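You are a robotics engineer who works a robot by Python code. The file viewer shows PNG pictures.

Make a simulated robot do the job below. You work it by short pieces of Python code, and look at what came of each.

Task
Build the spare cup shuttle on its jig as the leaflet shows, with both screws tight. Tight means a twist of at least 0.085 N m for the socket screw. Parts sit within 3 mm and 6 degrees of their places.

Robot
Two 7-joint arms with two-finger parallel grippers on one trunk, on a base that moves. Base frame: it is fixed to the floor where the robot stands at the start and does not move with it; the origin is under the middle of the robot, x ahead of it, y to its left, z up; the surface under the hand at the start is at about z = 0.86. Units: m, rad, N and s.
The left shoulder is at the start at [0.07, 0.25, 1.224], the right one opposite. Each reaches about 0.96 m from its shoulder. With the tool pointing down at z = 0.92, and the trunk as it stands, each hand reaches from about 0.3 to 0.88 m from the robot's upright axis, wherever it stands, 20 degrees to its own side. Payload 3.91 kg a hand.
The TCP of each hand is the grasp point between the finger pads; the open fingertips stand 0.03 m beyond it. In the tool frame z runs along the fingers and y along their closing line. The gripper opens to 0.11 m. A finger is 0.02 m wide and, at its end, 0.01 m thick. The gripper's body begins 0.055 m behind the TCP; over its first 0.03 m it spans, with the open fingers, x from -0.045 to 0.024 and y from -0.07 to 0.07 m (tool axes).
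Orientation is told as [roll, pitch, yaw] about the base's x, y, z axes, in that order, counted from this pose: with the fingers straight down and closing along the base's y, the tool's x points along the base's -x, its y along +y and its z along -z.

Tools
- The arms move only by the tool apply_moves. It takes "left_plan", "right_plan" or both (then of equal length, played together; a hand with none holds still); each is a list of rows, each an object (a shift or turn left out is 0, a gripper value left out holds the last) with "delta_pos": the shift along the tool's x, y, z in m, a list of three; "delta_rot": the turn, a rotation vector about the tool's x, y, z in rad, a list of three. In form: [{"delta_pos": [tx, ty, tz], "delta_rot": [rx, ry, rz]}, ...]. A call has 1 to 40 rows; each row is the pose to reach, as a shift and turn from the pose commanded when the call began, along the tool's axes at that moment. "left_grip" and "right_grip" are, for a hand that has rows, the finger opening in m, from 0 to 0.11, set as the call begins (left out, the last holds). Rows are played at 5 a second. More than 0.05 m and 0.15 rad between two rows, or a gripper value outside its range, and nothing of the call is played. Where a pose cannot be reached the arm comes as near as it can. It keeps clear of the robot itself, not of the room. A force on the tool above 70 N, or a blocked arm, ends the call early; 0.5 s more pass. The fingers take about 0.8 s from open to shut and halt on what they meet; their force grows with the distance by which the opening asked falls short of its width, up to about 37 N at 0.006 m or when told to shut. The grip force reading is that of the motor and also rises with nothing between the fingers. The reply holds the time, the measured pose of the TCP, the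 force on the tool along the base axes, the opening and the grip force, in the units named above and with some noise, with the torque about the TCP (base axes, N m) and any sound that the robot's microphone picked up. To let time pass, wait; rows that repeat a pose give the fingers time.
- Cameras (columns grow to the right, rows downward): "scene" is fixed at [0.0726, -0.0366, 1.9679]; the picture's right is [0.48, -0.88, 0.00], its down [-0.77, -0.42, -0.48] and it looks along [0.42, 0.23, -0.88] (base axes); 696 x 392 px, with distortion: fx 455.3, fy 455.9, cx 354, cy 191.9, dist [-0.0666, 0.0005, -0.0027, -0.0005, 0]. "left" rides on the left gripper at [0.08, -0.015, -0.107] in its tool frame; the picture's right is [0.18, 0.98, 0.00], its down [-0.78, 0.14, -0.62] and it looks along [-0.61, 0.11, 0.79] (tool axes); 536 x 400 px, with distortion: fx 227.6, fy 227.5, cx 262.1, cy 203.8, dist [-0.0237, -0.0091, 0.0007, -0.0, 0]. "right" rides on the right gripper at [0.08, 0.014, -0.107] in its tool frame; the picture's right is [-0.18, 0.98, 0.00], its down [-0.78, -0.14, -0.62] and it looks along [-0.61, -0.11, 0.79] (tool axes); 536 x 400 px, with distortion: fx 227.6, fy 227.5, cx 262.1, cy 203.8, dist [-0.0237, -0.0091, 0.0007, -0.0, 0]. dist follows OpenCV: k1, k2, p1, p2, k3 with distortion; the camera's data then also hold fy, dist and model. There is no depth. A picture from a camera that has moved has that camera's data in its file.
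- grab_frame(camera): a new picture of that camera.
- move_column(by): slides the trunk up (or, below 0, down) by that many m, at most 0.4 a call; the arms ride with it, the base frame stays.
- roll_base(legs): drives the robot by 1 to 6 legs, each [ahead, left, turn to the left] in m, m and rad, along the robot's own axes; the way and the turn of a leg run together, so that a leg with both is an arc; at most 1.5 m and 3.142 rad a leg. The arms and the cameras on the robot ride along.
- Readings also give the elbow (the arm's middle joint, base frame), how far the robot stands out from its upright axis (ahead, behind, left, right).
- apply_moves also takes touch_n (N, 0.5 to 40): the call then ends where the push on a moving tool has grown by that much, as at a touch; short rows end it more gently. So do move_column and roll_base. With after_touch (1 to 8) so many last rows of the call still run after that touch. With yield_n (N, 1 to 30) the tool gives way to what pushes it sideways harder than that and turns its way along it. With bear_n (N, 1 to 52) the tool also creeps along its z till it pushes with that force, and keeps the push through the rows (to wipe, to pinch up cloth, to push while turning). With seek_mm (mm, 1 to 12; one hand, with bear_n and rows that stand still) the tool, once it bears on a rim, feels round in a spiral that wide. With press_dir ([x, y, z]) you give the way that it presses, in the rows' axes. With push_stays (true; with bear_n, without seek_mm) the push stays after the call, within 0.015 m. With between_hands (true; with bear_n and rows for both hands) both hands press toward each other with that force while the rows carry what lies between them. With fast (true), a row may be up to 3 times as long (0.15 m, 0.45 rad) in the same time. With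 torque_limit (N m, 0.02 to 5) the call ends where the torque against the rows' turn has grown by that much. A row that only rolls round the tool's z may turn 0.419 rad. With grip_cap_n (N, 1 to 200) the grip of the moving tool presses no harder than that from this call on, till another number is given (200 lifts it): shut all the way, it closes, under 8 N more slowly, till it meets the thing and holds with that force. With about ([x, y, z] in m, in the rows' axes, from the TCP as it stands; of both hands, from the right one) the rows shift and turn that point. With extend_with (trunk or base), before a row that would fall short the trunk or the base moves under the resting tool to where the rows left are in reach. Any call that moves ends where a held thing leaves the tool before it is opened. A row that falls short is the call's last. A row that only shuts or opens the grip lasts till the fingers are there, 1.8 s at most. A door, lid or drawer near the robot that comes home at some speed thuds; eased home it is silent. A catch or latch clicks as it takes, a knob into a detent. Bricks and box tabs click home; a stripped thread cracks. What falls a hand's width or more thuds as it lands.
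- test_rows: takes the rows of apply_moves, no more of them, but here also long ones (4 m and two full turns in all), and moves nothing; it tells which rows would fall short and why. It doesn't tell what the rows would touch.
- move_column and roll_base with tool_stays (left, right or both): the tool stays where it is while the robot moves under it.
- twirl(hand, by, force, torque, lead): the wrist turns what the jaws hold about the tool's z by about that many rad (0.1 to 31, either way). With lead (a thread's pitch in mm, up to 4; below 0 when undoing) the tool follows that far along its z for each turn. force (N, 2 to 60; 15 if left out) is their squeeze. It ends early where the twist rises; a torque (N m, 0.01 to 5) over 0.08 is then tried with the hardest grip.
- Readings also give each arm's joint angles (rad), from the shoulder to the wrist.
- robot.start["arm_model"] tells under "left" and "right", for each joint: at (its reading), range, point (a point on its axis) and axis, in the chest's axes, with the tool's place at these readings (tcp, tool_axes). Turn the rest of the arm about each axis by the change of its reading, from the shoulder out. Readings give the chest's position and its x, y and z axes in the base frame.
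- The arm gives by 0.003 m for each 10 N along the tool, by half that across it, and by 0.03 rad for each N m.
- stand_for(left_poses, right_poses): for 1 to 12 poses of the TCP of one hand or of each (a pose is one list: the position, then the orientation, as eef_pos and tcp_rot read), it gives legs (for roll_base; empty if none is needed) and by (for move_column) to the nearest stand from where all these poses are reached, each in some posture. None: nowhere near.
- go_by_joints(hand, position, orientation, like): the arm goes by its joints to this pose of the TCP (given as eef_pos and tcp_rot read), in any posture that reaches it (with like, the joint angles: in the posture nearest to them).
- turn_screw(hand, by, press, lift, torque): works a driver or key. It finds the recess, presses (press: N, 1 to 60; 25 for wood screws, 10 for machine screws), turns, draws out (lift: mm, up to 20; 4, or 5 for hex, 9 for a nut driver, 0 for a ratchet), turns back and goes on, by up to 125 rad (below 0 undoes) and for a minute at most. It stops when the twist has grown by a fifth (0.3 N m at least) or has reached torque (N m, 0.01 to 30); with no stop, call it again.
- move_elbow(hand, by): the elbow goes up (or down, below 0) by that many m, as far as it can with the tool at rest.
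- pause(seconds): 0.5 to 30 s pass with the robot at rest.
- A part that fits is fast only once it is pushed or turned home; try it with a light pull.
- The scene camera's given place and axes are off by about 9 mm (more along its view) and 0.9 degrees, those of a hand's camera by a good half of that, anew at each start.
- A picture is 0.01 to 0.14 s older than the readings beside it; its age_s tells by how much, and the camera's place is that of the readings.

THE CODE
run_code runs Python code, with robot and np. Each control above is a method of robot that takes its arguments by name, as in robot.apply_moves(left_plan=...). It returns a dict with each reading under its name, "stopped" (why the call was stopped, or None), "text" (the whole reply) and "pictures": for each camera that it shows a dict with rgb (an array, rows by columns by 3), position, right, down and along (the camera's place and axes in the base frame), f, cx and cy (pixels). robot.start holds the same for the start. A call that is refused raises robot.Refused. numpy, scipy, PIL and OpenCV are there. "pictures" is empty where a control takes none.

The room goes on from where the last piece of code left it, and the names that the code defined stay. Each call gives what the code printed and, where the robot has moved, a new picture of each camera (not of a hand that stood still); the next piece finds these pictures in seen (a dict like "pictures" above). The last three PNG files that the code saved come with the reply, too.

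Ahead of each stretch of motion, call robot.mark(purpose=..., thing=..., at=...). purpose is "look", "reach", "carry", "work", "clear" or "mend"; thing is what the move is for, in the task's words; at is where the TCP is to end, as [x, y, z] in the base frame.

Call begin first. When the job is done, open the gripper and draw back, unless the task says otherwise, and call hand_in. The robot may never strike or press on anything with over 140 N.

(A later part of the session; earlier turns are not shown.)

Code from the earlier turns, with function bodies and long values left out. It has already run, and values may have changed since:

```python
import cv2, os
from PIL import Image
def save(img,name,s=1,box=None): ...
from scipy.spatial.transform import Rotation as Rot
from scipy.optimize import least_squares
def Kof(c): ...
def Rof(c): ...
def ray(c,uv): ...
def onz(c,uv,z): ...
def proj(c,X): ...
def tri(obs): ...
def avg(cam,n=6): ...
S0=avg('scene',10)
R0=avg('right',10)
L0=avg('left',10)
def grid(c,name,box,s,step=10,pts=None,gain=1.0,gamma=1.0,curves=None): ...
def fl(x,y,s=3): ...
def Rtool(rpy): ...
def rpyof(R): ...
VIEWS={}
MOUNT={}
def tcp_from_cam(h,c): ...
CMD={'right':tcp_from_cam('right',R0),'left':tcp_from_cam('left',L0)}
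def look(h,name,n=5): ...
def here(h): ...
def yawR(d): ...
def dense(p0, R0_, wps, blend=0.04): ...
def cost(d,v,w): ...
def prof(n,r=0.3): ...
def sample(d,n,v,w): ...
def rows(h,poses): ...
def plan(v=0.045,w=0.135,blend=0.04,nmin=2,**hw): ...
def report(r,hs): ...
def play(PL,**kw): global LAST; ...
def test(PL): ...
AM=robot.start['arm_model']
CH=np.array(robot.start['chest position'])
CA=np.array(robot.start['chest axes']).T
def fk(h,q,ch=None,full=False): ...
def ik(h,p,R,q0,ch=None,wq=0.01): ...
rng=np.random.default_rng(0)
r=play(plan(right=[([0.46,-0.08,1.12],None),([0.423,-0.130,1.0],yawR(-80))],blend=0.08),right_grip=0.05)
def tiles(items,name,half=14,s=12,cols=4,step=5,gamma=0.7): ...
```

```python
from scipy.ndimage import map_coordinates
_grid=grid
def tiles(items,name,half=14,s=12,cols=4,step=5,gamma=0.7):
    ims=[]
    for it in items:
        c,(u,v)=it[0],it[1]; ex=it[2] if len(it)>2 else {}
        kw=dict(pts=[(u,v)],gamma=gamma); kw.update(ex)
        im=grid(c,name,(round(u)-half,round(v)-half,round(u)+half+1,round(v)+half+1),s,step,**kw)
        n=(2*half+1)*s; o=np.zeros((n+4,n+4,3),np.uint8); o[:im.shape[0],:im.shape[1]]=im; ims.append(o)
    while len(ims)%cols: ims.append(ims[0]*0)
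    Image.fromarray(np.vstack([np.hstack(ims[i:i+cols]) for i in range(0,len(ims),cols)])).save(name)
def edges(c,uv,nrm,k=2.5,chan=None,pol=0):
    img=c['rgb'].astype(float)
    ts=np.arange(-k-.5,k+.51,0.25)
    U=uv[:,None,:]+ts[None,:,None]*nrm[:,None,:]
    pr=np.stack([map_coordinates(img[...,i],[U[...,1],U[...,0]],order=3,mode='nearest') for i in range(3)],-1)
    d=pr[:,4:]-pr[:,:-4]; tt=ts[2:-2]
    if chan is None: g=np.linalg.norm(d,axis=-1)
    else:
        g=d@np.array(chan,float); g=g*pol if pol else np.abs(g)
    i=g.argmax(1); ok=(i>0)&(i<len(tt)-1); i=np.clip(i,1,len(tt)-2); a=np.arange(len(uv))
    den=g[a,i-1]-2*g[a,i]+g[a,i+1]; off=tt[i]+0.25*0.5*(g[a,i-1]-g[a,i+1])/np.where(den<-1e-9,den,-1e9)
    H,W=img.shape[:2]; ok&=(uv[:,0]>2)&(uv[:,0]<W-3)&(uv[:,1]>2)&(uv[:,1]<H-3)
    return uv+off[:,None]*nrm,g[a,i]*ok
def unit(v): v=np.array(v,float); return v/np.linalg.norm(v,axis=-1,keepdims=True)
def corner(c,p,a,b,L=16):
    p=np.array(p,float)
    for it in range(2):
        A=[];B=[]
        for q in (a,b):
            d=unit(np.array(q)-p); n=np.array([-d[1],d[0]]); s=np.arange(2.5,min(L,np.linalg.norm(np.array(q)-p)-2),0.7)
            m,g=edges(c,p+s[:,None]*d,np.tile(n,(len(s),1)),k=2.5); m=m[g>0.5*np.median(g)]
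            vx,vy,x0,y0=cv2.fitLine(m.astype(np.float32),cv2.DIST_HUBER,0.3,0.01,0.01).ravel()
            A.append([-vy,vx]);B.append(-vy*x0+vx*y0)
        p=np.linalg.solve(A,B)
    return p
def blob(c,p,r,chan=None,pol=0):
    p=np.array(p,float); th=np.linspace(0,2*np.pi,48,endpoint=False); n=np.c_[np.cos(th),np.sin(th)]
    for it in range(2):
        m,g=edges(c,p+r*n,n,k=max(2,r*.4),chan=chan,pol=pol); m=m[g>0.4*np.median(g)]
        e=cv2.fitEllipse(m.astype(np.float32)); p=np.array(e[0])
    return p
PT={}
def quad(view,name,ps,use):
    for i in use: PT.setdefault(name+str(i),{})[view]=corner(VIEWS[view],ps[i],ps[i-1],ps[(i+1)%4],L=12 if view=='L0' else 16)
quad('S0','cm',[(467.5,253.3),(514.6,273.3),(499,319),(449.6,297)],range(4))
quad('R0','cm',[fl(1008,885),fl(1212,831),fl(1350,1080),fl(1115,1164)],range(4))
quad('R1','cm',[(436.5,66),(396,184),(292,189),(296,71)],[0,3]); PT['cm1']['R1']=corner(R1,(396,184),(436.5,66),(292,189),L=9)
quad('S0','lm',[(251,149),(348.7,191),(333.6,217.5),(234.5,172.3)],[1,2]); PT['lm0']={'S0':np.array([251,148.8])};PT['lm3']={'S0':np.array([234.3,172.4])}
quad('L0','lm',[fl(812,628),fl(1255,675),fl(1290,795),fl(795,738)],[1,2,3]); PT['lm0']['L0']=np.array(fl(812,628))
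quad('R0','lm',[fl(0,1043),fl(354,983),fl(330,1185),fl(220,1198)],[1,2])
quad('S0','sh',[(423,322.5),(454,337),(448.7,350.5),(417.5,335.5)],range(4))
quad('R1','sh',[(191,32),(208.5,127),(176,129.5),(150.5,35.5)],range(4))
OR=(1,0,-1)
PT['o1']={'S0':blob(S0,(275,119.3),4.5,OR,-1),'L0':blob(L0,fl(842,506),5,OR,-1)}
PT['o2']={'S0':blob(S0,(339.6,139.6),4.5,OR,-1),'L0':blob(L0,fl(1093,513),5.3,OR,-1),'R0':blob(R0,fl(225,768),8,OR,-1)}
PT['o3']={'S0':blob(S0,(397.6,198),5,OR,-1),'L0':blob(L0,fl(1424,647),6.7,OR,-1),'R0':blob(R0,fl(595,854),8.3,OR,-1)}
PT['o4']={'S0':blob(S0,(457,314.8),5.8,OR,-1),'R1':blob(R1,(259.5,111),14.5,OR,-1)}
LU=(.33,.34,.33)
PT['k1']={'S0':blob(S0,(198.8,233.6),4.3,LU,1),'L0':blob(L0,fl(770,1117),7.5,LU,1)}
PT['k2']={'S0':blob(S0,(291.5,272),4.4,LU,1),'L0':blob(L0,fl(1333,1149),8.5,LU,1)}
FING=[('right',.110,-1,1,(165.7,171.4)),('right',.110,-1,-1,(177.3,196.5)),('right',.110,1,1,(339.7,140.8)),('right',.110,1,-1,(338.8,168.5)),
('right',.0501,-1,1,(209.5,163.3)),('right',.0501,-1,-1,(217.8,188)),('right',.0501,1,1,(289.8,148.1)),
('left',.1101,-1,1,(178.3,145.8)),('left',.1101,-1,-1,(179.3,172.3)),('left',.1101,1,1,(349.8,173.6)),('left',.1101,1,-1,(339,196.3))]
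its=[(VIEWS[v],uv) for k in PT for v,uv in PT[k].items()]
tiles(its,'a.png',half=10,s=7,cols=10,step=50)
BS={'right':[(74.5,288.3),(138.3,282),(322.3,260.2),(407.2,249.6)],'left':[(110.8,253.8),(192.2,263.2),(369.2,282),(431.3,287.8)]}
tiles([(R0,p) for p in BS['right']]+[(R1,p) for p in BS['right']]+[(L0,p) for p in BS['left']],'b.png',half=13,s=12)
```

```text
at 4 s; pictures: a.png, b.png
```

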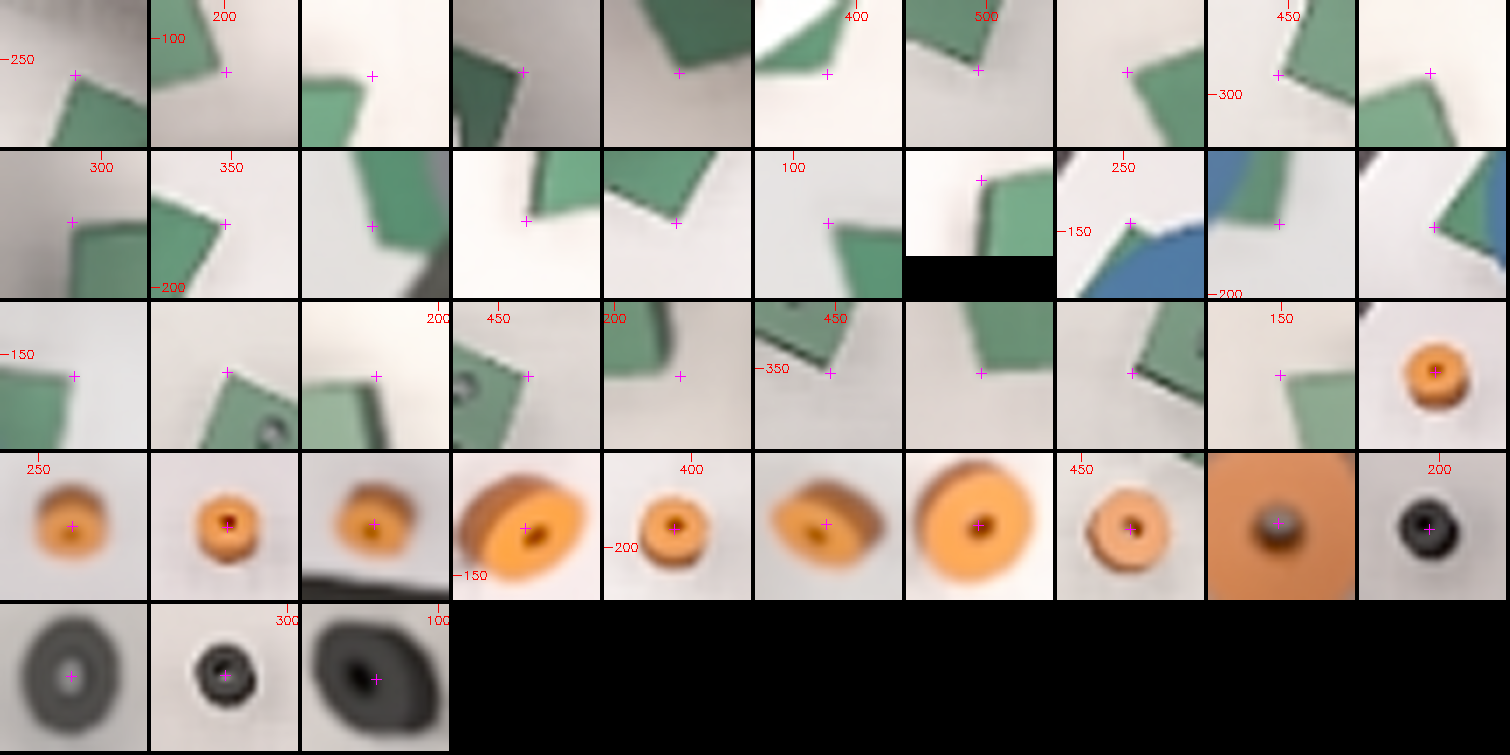

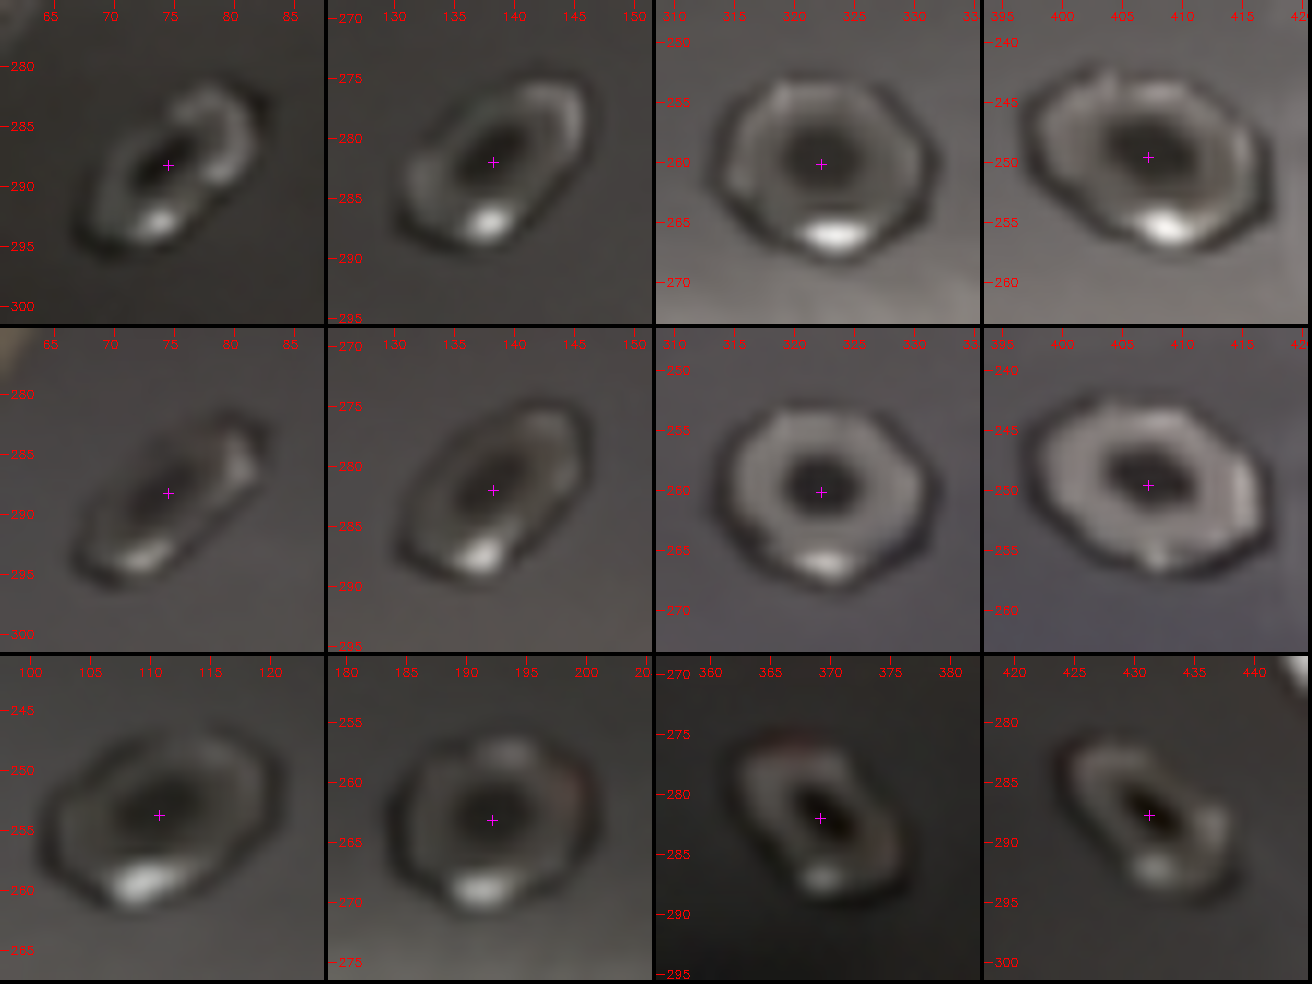

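```python
PAR={}; PRI={}; OBS={}
def par(n,v,s,force=False):
    if n not in PAR or force: PAR[n]=float(v); PRI[n]=(float(v),s)
class Rec(dict):
    def __init__(s,d): s.d=d; s.u=set()
    def __getitem__(s,k): s.u.add(k); return s.d[k]
def v3(P,n): return np.array([P[n+'.x'],P[n+'.y'],P[n+'.z']])
def par3(n,v,s,force=False):
    for a,x,ss in zip('xyz',v,np.broadcast_to(s,3)): par(n+'.'+a,x,ss,force)
rod=lambda v: cv2.Rodrigues(np.array(v,float))[0]
for h,a,b in [('scene',.009,.012),('left',.004,.007),('right',.004,.007)]:
    par3(h+'.t',[0,0,0],a); par3(h+'.r',[0,0,0],b); par(h+'.bias',0,.3)
def regview(v):
    c=VIEWS[v]
    if c['hand']!='scene' and 'tcp' not in c:
        c['tcp']=tcp_from_cam(c['hand'],c); par3(v+'.t',[0,0,0],.0004,True); par3(v+'.r',[0,0,0],.001,True)
def tcpv(P,v):
    regview(v); p,R=VIEWS[v]['tcp']; return p+v3(P,v+'.t'),rod(v3(P,v+'.r'))@R
def mountv(P,h):
    t,M=MOUNT[h]; return t+v3(P,h+'.t'),rod(v3(P,h+'.r'))@M
def campose(P,v,tool=False):
    c=VIEWS[v]; h=c['hand']
    if h=='scene':
        if 'R' not in c: c['R']=Rof(c)
        return c['position']+v3(P,'scene.t'),rod(v3(P,'scene.r'))@c['R']
    t,M=mountv(P,h)
    if tool: return t,M
    p,R=tcpv(P,v); return p+R@t,R@M
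def prj(P,v,X,tool=False):
    c=VIEWS[v]; p,R=campose(P,v,tool); Y=(np.array(X,float).reshape(-1,3)-p)@R
    x=Y[:,0]/Y[:,2]; y=Y[:,1]/Y[:,2]; k1,k2,p1,p2,k3=c['dist']; r2=np.minimum(x*x+y*y,3.5); f=1+k1*r2+k2*r2*r2
    return np.c_[c['f']*(x*f+2*p1*x*y+p2*(r2+2*x*x))+c['cx'],c['fy']*(y*f+p1*(r2+2*y*y)+2*p2*x*y)+c['cy']]
def cal(v,tool=False):
    regview(v); c=dict(VIEWS[v]); p,R=campose(PAR,v,tool); c.update(position=p,right=R[:,0],down=R[:,1],along=R[:,2]); return c
def obs_pt(key,v,fn,uv,sig=0.4,tool=False):
    regview(v); uv=np.array(uv,float); OBS[(v,key)]=lambda P:(prj(P,v,fn(P),tool)[0]-uv)/sig
SD={}
def solve(it=5,free=None,keys=None):
    global COV,NAMES
    for _ in range(it):
        blocks=[]; used=set()
        for k,f in OBS.items():
            if keys is not None and not keys(k): continue
            rc=Rec(PAR); r=np.atleast_1d(f(rc)); u=[n for n in rc.u if free is None or free(n)]
            if u and len(r): blocks.append((f,r,u)); used|=set(u)
        names=sorted(used); ix={n:i for i,n in enumerate(names)}; sg=np.array([PRI[n][1] for n in names])
        H=np.eye(len(names)); g=np.array([(PAR[n]-PRI[n][0]) for n in names])/sg
        for f,r,u in blocks:
            J=np.zeros((len(r),len(u)))
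            for j,n in enumerate(u):
                o=PAR[n]; PAR[n]=o+1e-6; J[:,j]=(np.atleast_1d(f(PAR))-r)/1e-6*PRI[n][1]; PAR[n]=o
            w=1/(1+(r/getattr(f,'c',2.5))**2); ii=[ix[n] for n in u]
            H[np.ix_(ii,ii)]+=J.T@(J*w[:,None]); g[ii]+=J.T@(w*r)
        d=-np.linalg.solve(H,g)*sg
        for n,x in zip(names,d): PAR[n]+=x
    COV=np.linalg.inv(H)*np.outer(sg,sg); NAMES=names
    SD.update(zip(names,np.sqrt(np.diag(COV))))
def show(*pre):
    for p in pre: print(p,' '.join('%s=%.2f(%.2f)'%(n[len(p):],PAR[n]*1e3,SD.get(n,np.nan)*1e3) for n in PAR if n==p or n.startswith(p+'.')))
def resid(th=1.5):
    for k,f in OBS.items():
        r=np.atleast_1d(f(PAR))*2.5/getattr(f,'c',2.5)
        if len(r) and np.sqrt(np.median(r**2))>th: print('res',k,np.sqrt(np.median(r**2)).round(2),len(r))
par('tz',.86,.01); par('f.z',.027,.005); par('f.hw',.01,.002); par('f.dy',0,.001)
par('or.h',.011,.003); par('or.r',.013,.002); par('bk.h',.011,.003); par('bk.r',.011,.002)
for k,o in PT.items():
    X=onz(S0,o['S0'],.864); par(k+'.x',X[0],.05); par(k+'.y',X[1],.05)
    dz={'c':.001,'l':.001,'s':.004,'o':.0055,'k':.0055}[k[0]]
    for v,uv in o.items():
        if (k,v)==('lm1','L0'): uv=(116.8,174.2)
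        obs_pt(k,v,lambda P,k=k,dz=dz:[P[k+'.x'],P[k+'.y'],P['tz']+dz],uv,{'c':.6,'l':.6,'s':1.2,'o':.25,'k':.25}[k[0]])
def obs_fing(v,w,sy,sx,uv,sig=.5): obs_pt(('fing',w,sy,sx),v,lambda P:[sx*P['f.hw'],sy*(w/2+P['f.dy']),P['f.z']],uv,sig,True)
for h,w,sy,sx,uv in FING: obs_fing({'right':'R0','left':'L0'}[h],w,sy,sx,uv)
par('bs.x',.02,.01);par('bs.z',-.05,.02);par('bs.y1',.035,.02);par('bs.y2',.06,.02)
BS={'right':[(73.9,288.0),(137.7,281.6),(322.4,259.8),(407.4,249.3)],'left':[(110.9,253.2),(192.3,262.7),(369.4,281.7),(431.5,287.4)]}
for h in BS:
    for i,uv in enumerate(BS[h]):
        obs_pt(('bs',i),h[0].upper()+'0',lambda P,i=i:[P['bs.x'],[-P['bs.y2'],-P['bs.y1'],P['bs.y1'],P['bs.y2']][i],P['bs.z']],uv,.3,True)
solve(12); show('scene','left','right','tz','f','bs','o1','o2','o3','o4','k1','k2','R0','R1','L0'); resid(1.2)
```

```text
scene .t.x=-1.93(4.51) .t.y=6.41(4.42) .t.z=1.91(3.31) .r.x=-1.43(3.53) .r.y=-4.94(3.91) .r.z=-0.24(1.75) .bias=0.00(nan)
left .t.x=-5.54(0.62) .t.y=-1.78(0.26) .t.z=0.90(2.31) .r.x=-3.14(1.23) .r.y=1.89(2.29) .r.z=-1.38(1.40) .bias=0.00(nan)
right .t.x=-8.75(0.62) .t.y=4.05(0.30) .t.z=2.53(2.31) .r.x=-8.37(1.30) .r.y=-3.09(2.49) .r.z=1.14(1.62) .bias=0.00(nan)
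tz =867.04(2.54)
f .z=25.14(2.38) .hw=9.62(0.13) .dy=0.68(0.30)
bs .x=22.74(0.52) .z=-68.11(2.32) .y1=25.46(0.27) .y2=46.33(0.47)
o1 .x=711.94(1.65) .y=588.47(1.06)
o2 .x=740.67(1.44) .y=378.70(0.79)
o3 .x=647.07(1.04) .y=143.86(0.61)
o4 .x=426.60(0.48) .y=-124.46(0.77)
k1 .x=297.48(0.75) .y=555.76(0.72)
k2 .x=327.95(0.69) .y=285.50(0.65)
R0 .t.x=-0.06(0.37) .t.y=0.04(0.37) .t.z=-0.19(0.37) .r.x=0.06(0.92) .r.y=0.23(0.96) .r.z=-0.07(0.94)
R1 .t.x=-0.04(0.38) .t.y=-0.08(0.37) .t.z=0.01(0.38) .r.x=-0.09(0.99) .r.y=0.02(0.98) .r.z=0.02(0.98)
L0 .t.x=0.10(0.39) .t.y=0.02(0.40) .t.z=0.16(0.38) .r.x=-0.41(0.94) .r.y=-0.11(0.96) .r.z=0.41(0.94)
res ('R0', ('fing', 0.11, -1, -1)) 2.64 2
res ('R0', ('fing', 0.0501, 1, 1)) 1.89 2
at 4 s; pictures: none, as the robot has not moved
```

```python
def sdof(co):
    v=np.zeros(len(NAMES))
    for n,a in co.items(): v[NAMES.index(n)]=a
    return sum(PAR[n]*a for n,a in co.items())*1e3,np.sqrt(v@COV@v)*1e3
CURV={}
def obs_curve(key,v,fn,ts,k=2,chan=None,pol=0,gmin=12,sig=.3,tool=False,mask=None,neff=6):
    # fn(P,ts)->N x 3 ; edge points are searched across the projected curve
    regview(v); c=VIEWS[v]; ts=np.array(ts,float); CURV[(v,key)]=dict(fn=fn,ts=ts,k=k,chan=chan,pol=pol,gmin=gmin,sig=sig,tool=tool,mask=mask,neff=neff)
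    OBS.pop((v,key),None)
    if len(ts)==0: return
    uv=prj(PAR,v,fn(PAR,ts),tool); d=unit(prj(PAR,v,fn(PAR,ts+1e-4),tool)-uv); n=np.c_[-d[:,1],d[:,0]]
    m,g=edges(c,uv,n,k,chan,pol); ok=g>gmin
    if mask is not None: ok&=mask(m)
    if 'occ' in c and not tool: ok&=~c['occ'][np.clip(m[:,1].round().astype(int),0,c['occ'].shape[0]-1),np.clip(m[:,0].round().astype(int),0,c['occ'].shape[1]-1)]
    if ok.sum()<2: return
    m,n,t2=m[ok],n[ok],ts[ok]; L=c['rgb'].astype(float).mean(2)
    sgn=np.sign(map_coordinates(L,(m-n).T[::-1],order=1)-map_coordinates(L,(m+n).T[::-1],order=1))
    sc=np.sqrt(max(1,len(m)/neff)); bn=c['hand']+'.bias'
    def f(P): return (((prj(P,v,fn(P,t2),tool)-m)*n).sum(1)+sgn*P[bn])/sig/sc
    f.c=2.0/sc; f.m=m; OBS[(v,key)]=f
def remeasure(sel=None,k=None):
    for (v,key),d in list(CURV.items()):
        if sel is None or sel((v,key)):
            d=dict(d)
            if k: d['k']=min(k,d['k'])
            obs_curve(key,v,**d)
def drop(sel):
    for D in (OBS,CURV):
        for k in [k for k in D if sel(k)]: del D[k]
def circ(cf,rf): return lambda P,t: np.array(cf(P))+rf(P)*np.c_[np.cos(t),np.sin(t),0*t]
def obs_cyl(key,v,top,r,h,parts='tbs',tool=False,n=30,**kw):
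    # upright cylinder: t far half of the top rim, T whole top rim, b near half of the foot, s the two sides
    regview(v); C=np.array(top(PAR)); d=campose(PAR,v,tool)[0]-C; az=np.arctan2(d[1],d[0]); al=np.arccos(min(1,r(PAR)/np.hypot(d[0],d[1])))
    dn=np.array([0,0,1. if tool else -1.])
    if 't' in parts: obs_curve((key,'t'),v,circ(top,r),np.linspace(az+al,az+2*np.pi-al,n),tool=tool,**kw)
    if 'T' in parts: obs_curve((key,'t'),v,circ(top,r),np.linspace(0,2*np.pi,2*n),tool=tool,**kw)
    if 'b' in parts and al>.3: obs_curve((key,'b'),v,circ(lambda P:np.array(top(P))+dn*h(P),r),np.linspace(az-al,az+al,n),tool=tool,**kw)
    if 's' in parts and al>.3:
        kw=dict(kw); kw['neff']=2
        for s in (-1,1):
            e=np.array([np.cos(az+s*al),np.sin(az+s*al),0])
            obs_curve((key,'s',s),v,lambda P,t,e=e:np.array(top(P))+e*r(P)+t[:,None]*dn*h(P),np.linspace(.15,.85,7),tool=tool,**kw)
def overlay(v,name,box=None,s=None,sel=None,gamma=.8,extra=(),pad=12,step=10):
    cur=[];pts=[]
    for (vv,key),d in CURV.items():
        if vv==v and (sel is None or sel(key)) and len(d['ts']):
            cur.append(prj(PAR,v,d['fn'](PAR,d['ts']),d['tool']))
            if (vv,key) in OBS: pts.append(OBS[(vv,key)].m)
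    cur+=list(extra)
    if box is None:
        a=np.vstack(cur); box=(a[:,0].min()-pad,a[:,1].min()-pad,a[:,0].max()+pad,a[:,1].max()+pad)
    H,W=VIEWS[v]['rgb'].shape[:2]; box=(int(max(box[0],0)),int(max(box[1],0)),int(min(box[2],W)),int(min(box[3],H)))
    s=s or max(2,min(14,int(1400/(box[2]-box[0])),int(1000/(box[3]-box[1]))))
    im=grid(VIEWS[v],name,box,s,step,curves=cur,gamma=gamma)
    for m in pts:
        for u,w in m: cv2.circle(im,(int(round((u-box[0]+.5)*s-.5)),int(round((w-box[1]+.5)*s-.5))),1,(255,0,0),-1)
    Image.fromarray(im).save(name)
def obs_roller(k,v,hole=True,kk=3):
    t='or' if k[0]=='o' else 'bk'; OBS.pop((v,k),None)
    top=lambda P:[P[k+'.x'],P[k+'.y'],P['tz']+P[t+'.h']]
    obs_cyl(k,v,top,lambda P:P[t+'.r'],lambda P:P[t+'.h'],'tb',chan=OR if t=='or' else LU,k=kk)
    if hole: obs_cyl(k+'h',v,top,lambda P:P['hole.r'],lambda P:0,'t' ,chan=(1,0,0),k=1.5,gmin=6,neff=3)
par('hole.r',.003,.001)
obs_roller('o4','R1'); obs_roller('o2','R0',False); obs_roller('o3','R0',False); obs_roller('o3','L0',False); obs_roller('k2','L0',False); obs_roller('k1','L0',False)
par('f.x',0,.004)
def obs_fing(v,w,sy,sx,uv,sig=.5): obs_pt(('fing',w,sy,sx),v,lambda P:[P['f.x']+sx*P['f.hw'],sy*(w/2+P['f.dy']),P['f.z']],uv,sig,True)
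for h,w,sy,sx,uv in FING: obs_fing({'right':'R0','left':'L0'}[h],w,sy,sx,uv)
solve(6); remeasure(k=1.5); solve(6); show('left','right','tz','f','or','bk','hole','o4'); resid(); print(sdof({'tz':1,'f.z':1}))
overlay('R1','a.png')
```

```text
left .t.x=-5.09(0.99) .t.y=-1.72(0.26) .t.z=0.90(2.31) .r.x=-2.77(1.21) .r.y=0.66(2.40) .r.z=-1.39(1.36) .bias=77.55(107.16)
right .t.x=-8.30(1.02) .t.y=3.96(0.30) .t.z=2.50(2.31) .r.x=-8.80(1.28) .r.y=-4.12(2.75) .r.z=0.83(1.58) .bias=-214.35(74.60)
tz =867.21(2.53)
f .z=25.00(2.41) .hw=9.62(0.14) .dy=0.66(0.34) .x=0.34(0.92)
or .h=11.21(0.59) .r=12.55(0.13)
bk .h=11.66(0.77) .r=10.10(0.18)
hole .r=2.47(0.22)
o4 .x=426.66(0.47) .y=-124.20(0.88)
res ('R0', ('fing', 0.11, -1, -1)) 2.62 2
res ('R0', ('fing', 0.0501, 1, 1)) 1.91 2
(np.float64(892.2071983340519), np.float64(1.4727047908244655))
at 4 s; pictures: a.png
```

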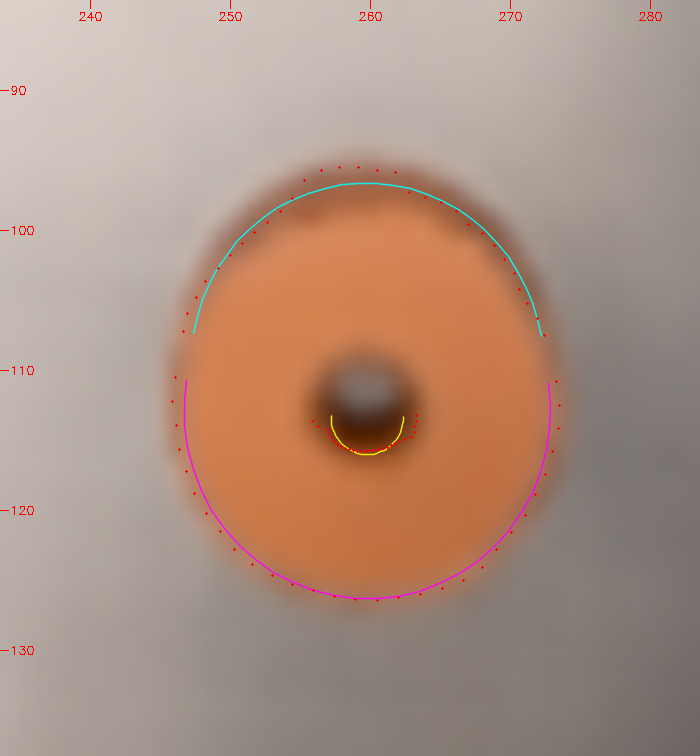

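```python
robot.mark(purpose='reach',thing='orange roller',at=[0.4267,-0.1243,0.895])
r=play(plan(right=[([0.4272,-0.1235,0.918],yawR(-80))],v=0.03),right_grip=0.04)
look('right','R2',8)
def obs_roller(k,v,hole=True,kk=3):
    t='or' if k[0]=='o' else 'bk'; OBS.pop((v,k),None)
    top=lambda P:[P[k+'.x'],P[k+'.y'],P['tz']+P[t+'.h']]
    obs_cyl(k,v,top,lambda P:P[t+'.r'],lambda P:P[t+'.h'],'tb',chan=(0,.4,.6) if t=='or' else LU,k=kk)
    if hole: obs_cyl(k+'h',v,top,lambda P:P['hole.r'],lambda P:0,'T' ,chan=(.7,.3,0),k=min(kk,2.5),gmin=6,neff=5)
PAR['hole.r']=.003
obs_roller('o4','R1'); obs_roller('o2','R0',False); obs_roller('o3','R0',False); obs_roller('o3','L0',False); obs_roller('o4','R2')
overlay('R2','a.png',(60,0,536,290),3,step=20)
```

```text
right t 5.4 cam-tcp [ 0.4263 -0.1249  0.9171] [  0.29  -0.07 -80.04] | read [0.4259, -0.126, 0.9173] | -cmd mm [-0.9 -1.4 -0.9] 
   F [-0.8, -0.5, -0.8] M [0.01, 0.0, 0.06] w 0.0401 gf 0.1 q [1.356, 0.702, -1.681, 2.189, -1.854, 1.466, -0.234]
at 5 s; pictures: scene, right, a.png
```

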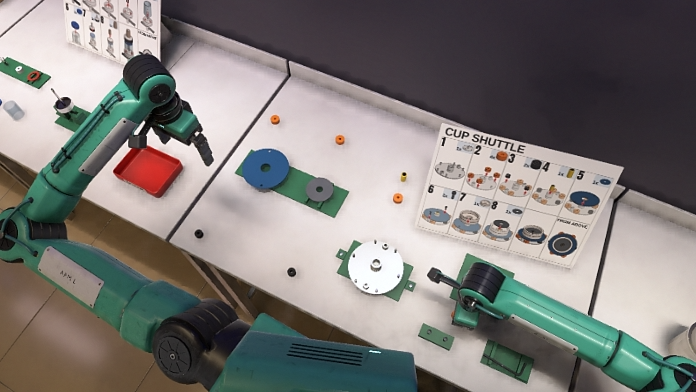

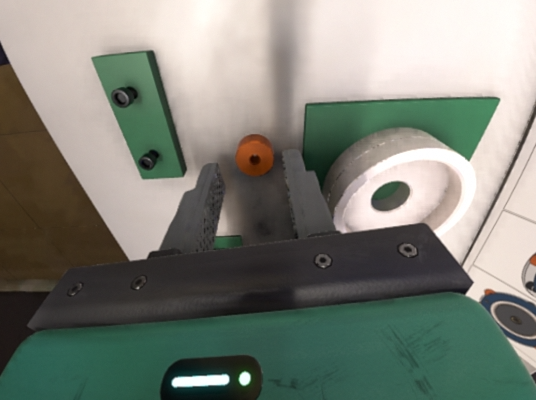

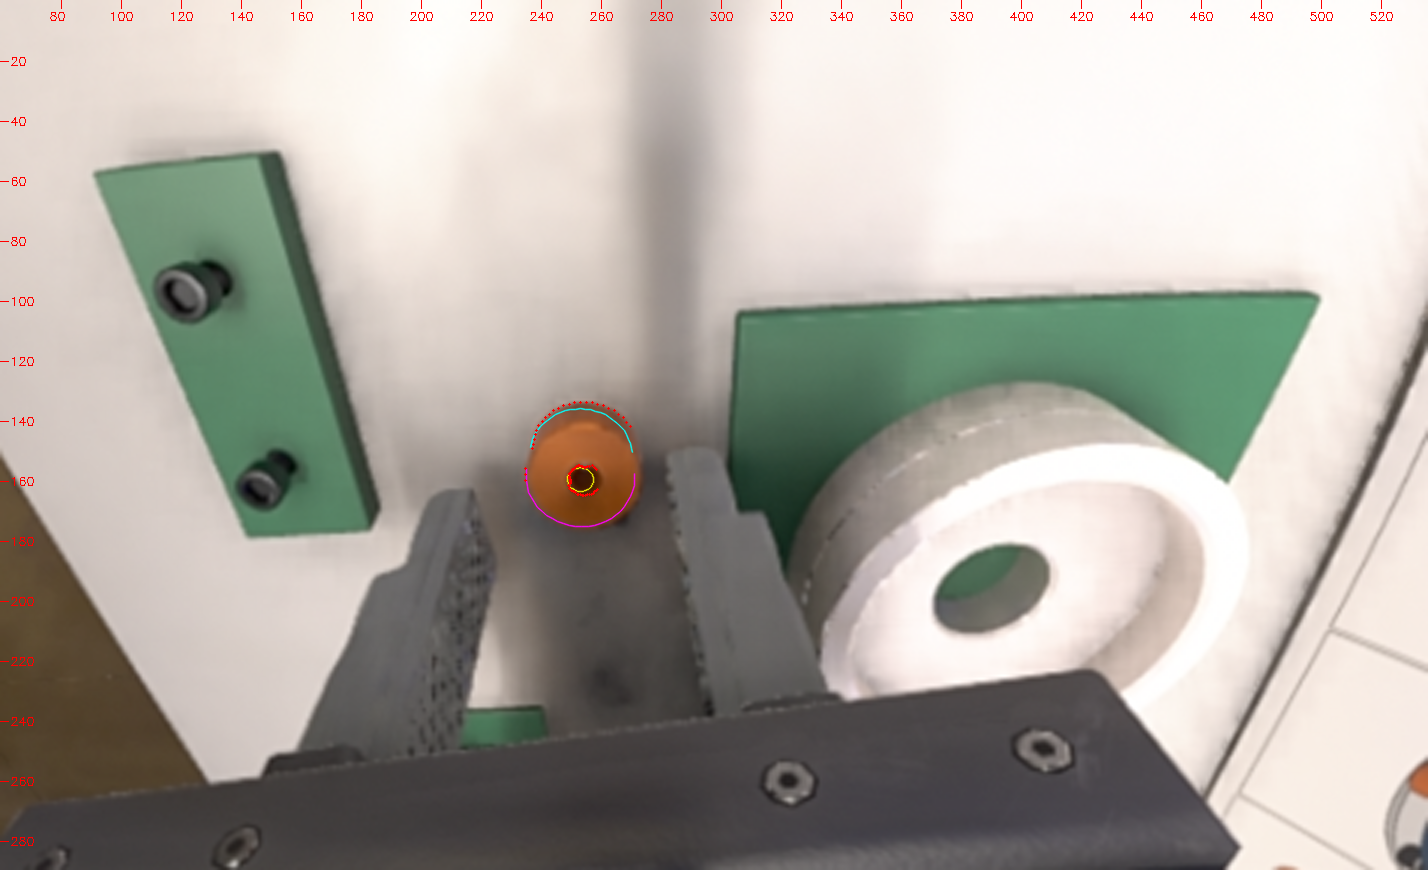

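```python
def boxc(P,n,i,top):
    sx,sy=[(1,1),(1,-1),(-1,-1),(-1,1)][i%4]; a=P[n+'.a']; c,s=np.cos(a),np.sin(a); x=sx*P[n+'.hx']; y=sy*P[n+'.hy']
    return np.array([P[n+'.x']+c*x-s*y,P[n+'.y']+s*x+c*y,P['tz']+(P[n+'.h'] if top else 0)])
def mkbox(n,C,h):
    C=np.array(C)[:,:2]; c=C.mean(0); ex=(C[0]+C[1]-C[2]-C[3])/4; ey=(C[0]-C[1]-C[2]+C[3])/4
    d=ex+np.array([ey[1],-ey[0]])
    for k,v,s in [('x',c[0],.01),('y',c[1],.01),('hx',np.linalg.norm(ex),.005),('hy',np.linalg.norm(ey),.005),('a',np.arctan2(d[1],d[0]),.05),('h',h,.003)]: par(n+'.'+k,v,s)
def obs_box(n,v,sides=range(4),k=3):
    regview(v); cp=campose(PAR,v)[0]; img=VIEWS[v]['rgb'].astype(float); G=(img[...,1]-img[...,0])/(img[...,1]+10)
    ctr=np.mean([boxc(PAR,n,i,1) for i in range(4)],0)
    for i in sides:
        mid=(boxc(PAR,n,i,1)+boxc(PAR,n,i+1,1))/2; top=(cp-mid)[:2]@(mid-ctr)[:2]<0
        a,b,c0=prj(PAR,v,[boxc(PAR,n,i,top)*.1+.9*mid,boxc(PAR,n,i+1,top)*.1+.9*mid,ctr*.2+.8*mid]); d=unit(b-a); nn=np.array([-d[1],d[0]]); nn*=np.sign(nn@(c0-a))
        def mask(m,nn=nn,G=G,img=img):
            return (map_coordinates(G,(m+2.5*nn).T[::-1],order=1)>.12)&(map_coordinates(G,(m-2.5*nn).T[::-1],order=1)<.03)&(map_coordinates(img[...,0],(m-2.5*nn).T[::-1],order=1)>110)
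        obs_curve((n,i),v,lambda P,t,i=i,top=top:boxc(P,n,i,top)*(1-t[:,None])+boxc(P,n,i+1,top)*t[:,None],np.linspace(.05,.95,40),k=k,chan=(.7,.3,0),gmin=20,mask=mask,neff=3,sig=.3)
for n,h in [('cm',.002),('lm',.002),('sh',.008)]:
    mkbox(n,[[PAR[f'{n}{i}.x'],PAR[f'{n}{i}.y']] for i in range(4)],h)
drop(lambda k:isinstance(k[1],str) and k[1][:2] in('cm','lm','sh'))
for v in ['S0','R0','R1','R2']: obs_box('cm',v)
for v in ['S0','R0','L0']: obs_box('lm',v,sides=[0,1,2] if v=='R0' else range(4))
for v in ['S0','R1','R2']: obs_box('sh',v)
def obs_roller(k,v,hole=True,kk=3):
    t='or' if k[0]=='o' else 'bk'; OBS.pop((v,k),None)
    top=lambda P:[P[k+'.x'],P[k+'.y'],P['tz']+P[t+'.h']]
    obs_cyl(k,v,top,lambda P:P[t+'.r'],lambda P:P[t+'.h'],'tb',k=kk,gmin=8)
    if hole: obs_cyl(k+'h',v,top,lambda P:P['hole.r'],lambda P:0,'T' ,chan=(.7,.3,0),k=min(kk,2.5),gmin=6,neff=5)
obs_roller('o4','R1');obs_roller('o4','R2')
obs_fing('R2',.0401,-1,1,(217.0,162.2)); obs_fing('R2',.0401,1,1,(281.8,150.0))
solve(6); remeasure(k=1.5); solve(6); show('left','right','tz','f','or','bk','hole','o4','cm','lm','sh','R2'); resid(); print(sdof({'tz':1,'f.z':1}))
overlay('R2','a.png',(200,120,320,200))
grid(R2,'b.png',(95,70,185,185),9,gamma=.6)
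```

```text
left .t.x=-4.82(0.73) .t.y=-1.61(0.22) .t.z=0.72(2.31) .r.x=-2.36(1.09) .r.y=-0.55(1.96) .r.z=-0.72(1.25) .bias=140.51(85.08)
right .t.x=-7.96(0.75) .t.y=3.90(0.26) .t.z=2.39(2.31) .r.x=-9.06(1.16) .r.y=-6.77(1.98) .r.z=0.72(1.40) .bias=-35.10(59.10)
tz =866.51(2.43)
f .z=24.68(2.37) .hw=9.64(0.12) .dy=0.64(0.25) .x=0.41(0.71)
or .h=12.04(0.40) .r=13.23(0.10)
bk .h=11.79(0.76) .r=10.19(0.16)
hole .r=3.67(0.11)
o4 .x=427.13(0.33) .y=-124.06(0.70)
cm .x=528.07(0.47) .y=-152.04(0.77) .hx=64.63(0.26) .hy=64.65(0.28) .a=45.50(2.24) .h=3.40(0.76)
lm .x=550.91(0.86) .y=428.35(0.55) .hx=44.95(0.31) .hy=159.43(0.35) .a=46.58(2.72) .h=3.25(0.79)
sh .x=356.38(0.41) .y=-100.20(0.59) .hx=16.14(0.19) .hy=39.83(0.19) .a=44.23(3.50) .h=8.93(0.77)
R2 .t.x=-0.45(0.28) .t.y=-0.01(0.30) .t.z=-0.13(0.31) .r.x=-0.08(0.99) .r.y=0.46(0.94) .r.z=-0.21(0.83)
res ('L0', 'o2') 2.27 2
res ('R0', ('fing', 0.11, -1, -1)) 2.75 2
res ('R0', ('fing', 0.0501, 1, 1)) 1.72 2
res ('R2', ('o4h', 't')) 2.0 60
(np.float64(891.1895398511441), np.float64(1.0986342453835183))
at 5 s; pictures: a.png, b.png
```

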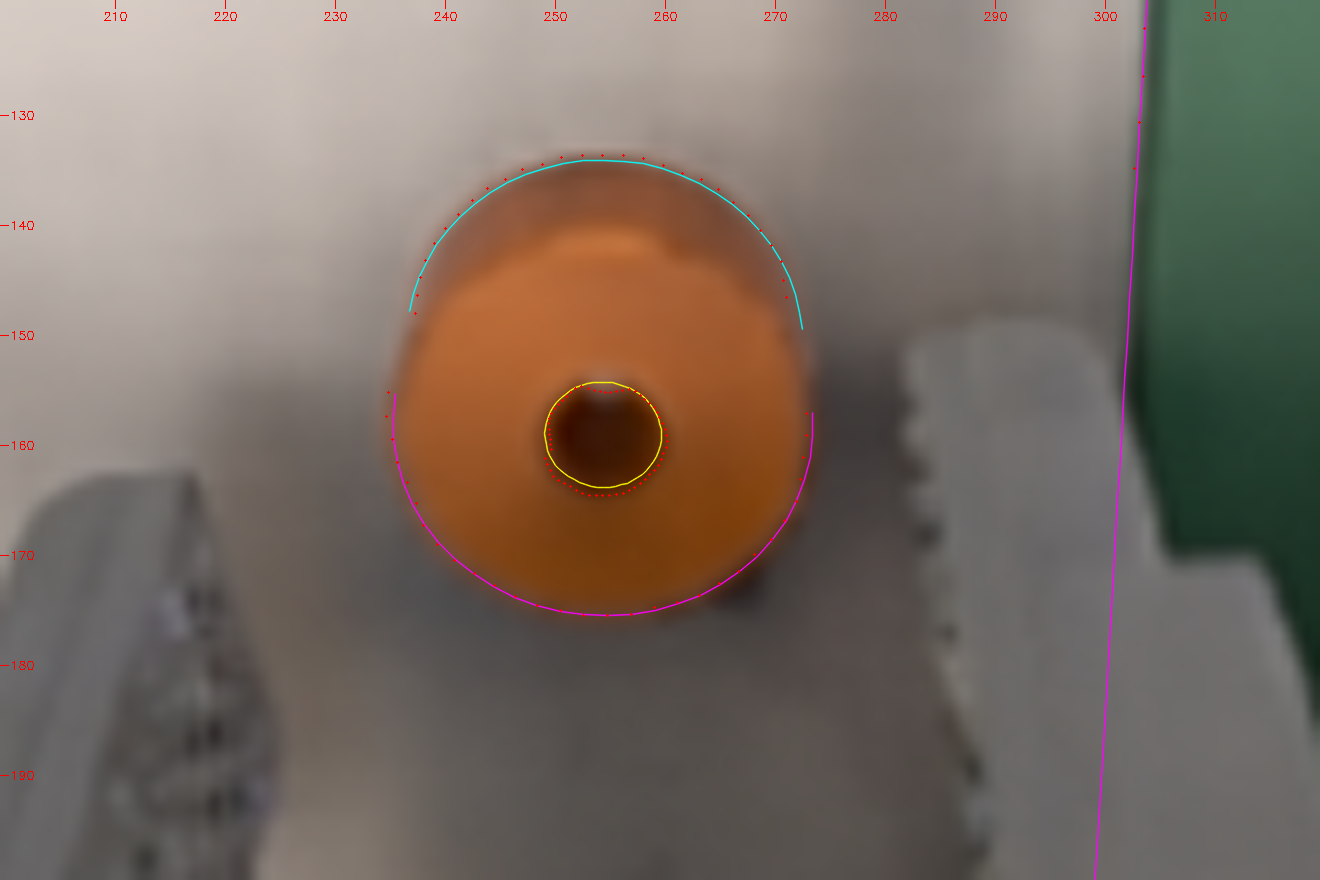

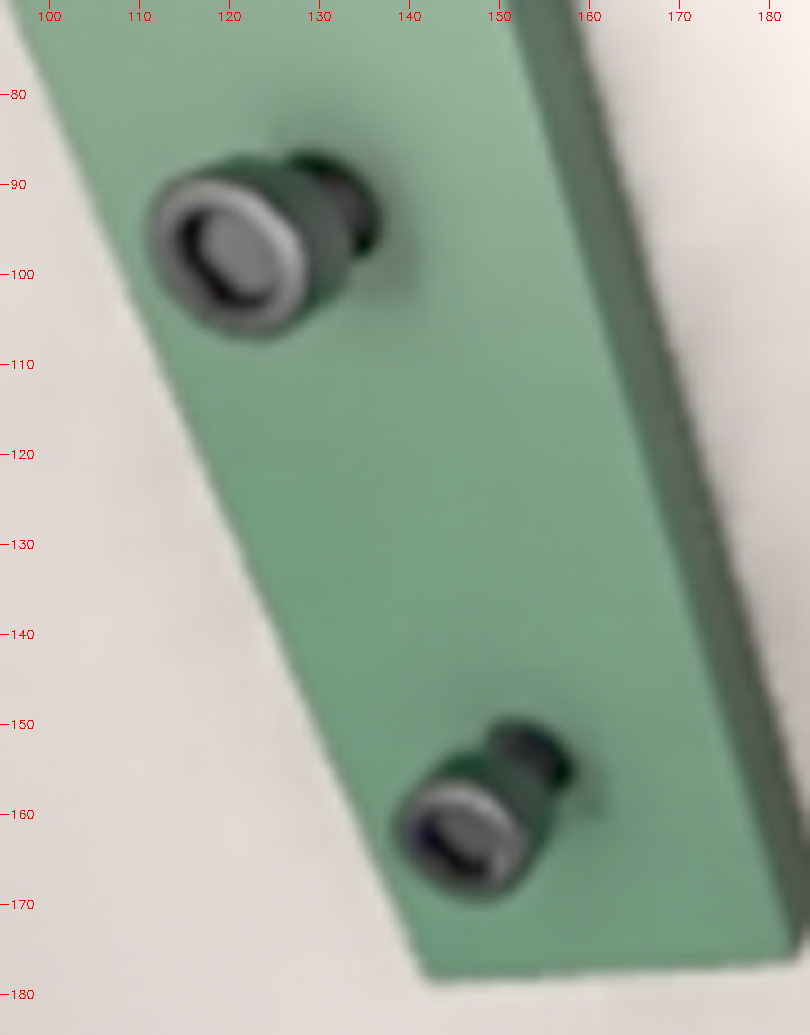

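```python
def rebase(h):
    p,R=here(h); CMD[h]=(p,CMD[h][1])
def grip(h,w,n=1,**kw):
    return play({h:[CMD[h]]*n},**{h+'_grip':w},**kw)
print(tri([(cal('S0'),(353.5,255.2)),(cal('L0'),fl(1541,943))]))
print(tri([(cal('S0'),(374.9,241.5)),(cal('L0'),fl(1553,845))]))
for uv in [(376,290),(355.5,280.5),(374.9,241.5),(395.2,250.3),(353.5,255.2),(398,275.7)]: print(onz(cal('S0'),uv,.895))
rebase('right')
play(plan(right=[([0.4273,-0.1242,0.8942],yawR(-80))],v=0.012))
grip('right',0.0,grip_cap_n=22)
look('right','R3',6)
grid(R3,'a.png',(190,130,310,220),10)
```

```text
(array([0.434 , 0.1639, 0.8982]), [array([ 0., -0.]), array([-0. , -0.1])])
(array([0.4923, 0.134 , 0.8981]), [array([-0. ,  0.1]), array([0. , 0.1])])
[0.3824 0.0738 0.895 ]
[0.3796 0.1287 0.895 ]
[0.4937 0.1345 0.895 ]
[0.4969 0.0784 0.895 ]
[0.435  0.1645 0.895 ]
[0.4403 0.0428 0.895 ]
right t 6.3 cam-tcp [ 0.4264 -0.1242  0.8946] [  0.06  -0.02 -79.99] | read [0.4257, -0.1251, 0.8946] | -cmd mm [-0.9 -0.   0.4] 
   F [-0.1, 0.0, 0.4] M [0.01, 0.01, 0.02] w 0.0401 gf 0.1 q [1.319, 0.693, -1.702, 2.162, -1.901, 1.44, -0.239]
right t 7.3 cam-tcp [ 0.4282 -0.1232  0.8959] [ -0.08  -0.14 -80.  ] | read [0.4281, -0.1252, 0.8949] | -cmd mm [0.9 1.  1.7] 
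   F [0.1, -0.6, -0.8] M [-0.01, -0.02, 0.04] w 0.0255 gf 22.5 q [1.321, 0.689, -1.702, 2.157, -1.895, 1.443, -0.243]
at 7 s; pictures: scene, right, a.png
```

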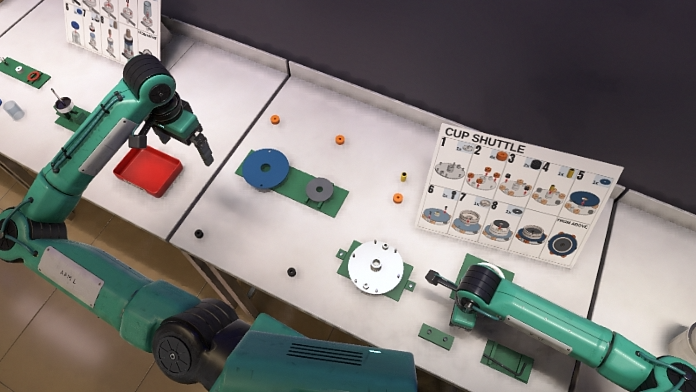

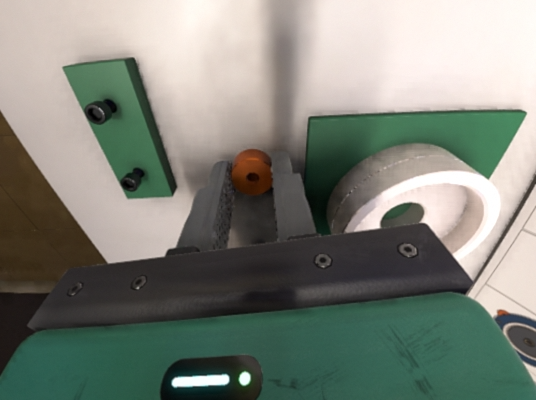

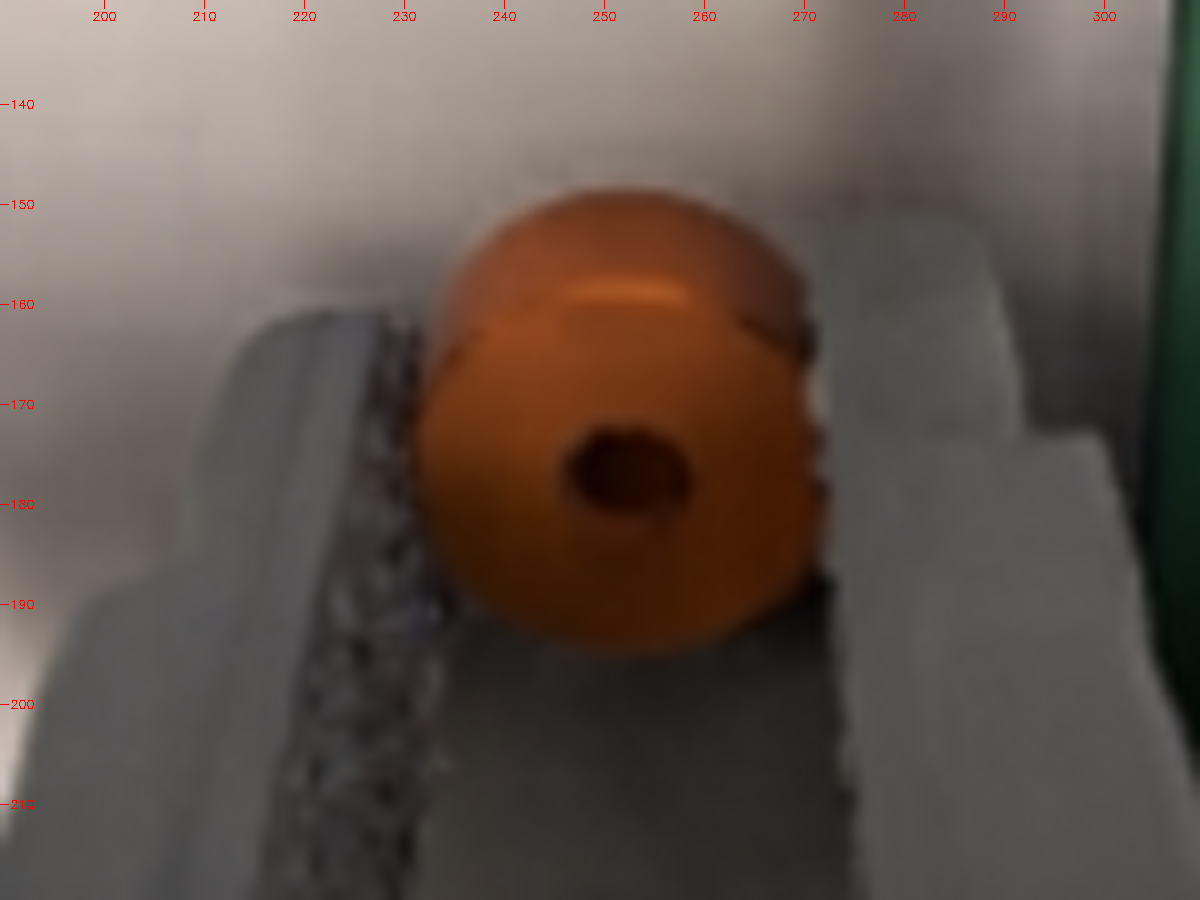

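```python
CMD['right']=(CMD['right'][0]+[.0009,.0013,.0011],CMD['right'][1])
robot.mark(purpose='carry',thing='orange roller',at=[0.3815,0.0735,0.921])
play(plan(right=[([0.427,-0.118,0.975],None),([0.3815,0.0735,0.975],yawR(-80))],blend=0.05))
look('right','R4',8)
grid(R4,'a.png',(180,0,460,250),4,step=20)
```

```text
right t 9.6 cam-tcp [0.3811 0.0715 0.9747] [ -0.09  -0.1  -80.07] | read [0.3802, 0.0703, 0.9752] | -cmd mm [-0.4 -2.  -0.3] 
   F [-0.7, 0.6, -0.2] M [-0.03, 0.0, 0.02] w 0.0255 gf 21.4 q [1.426, 0.152, -1.606, 2.012, -1.724, 1.583, 0.117]
at 10 s; pictures: scene, right, a.png
```

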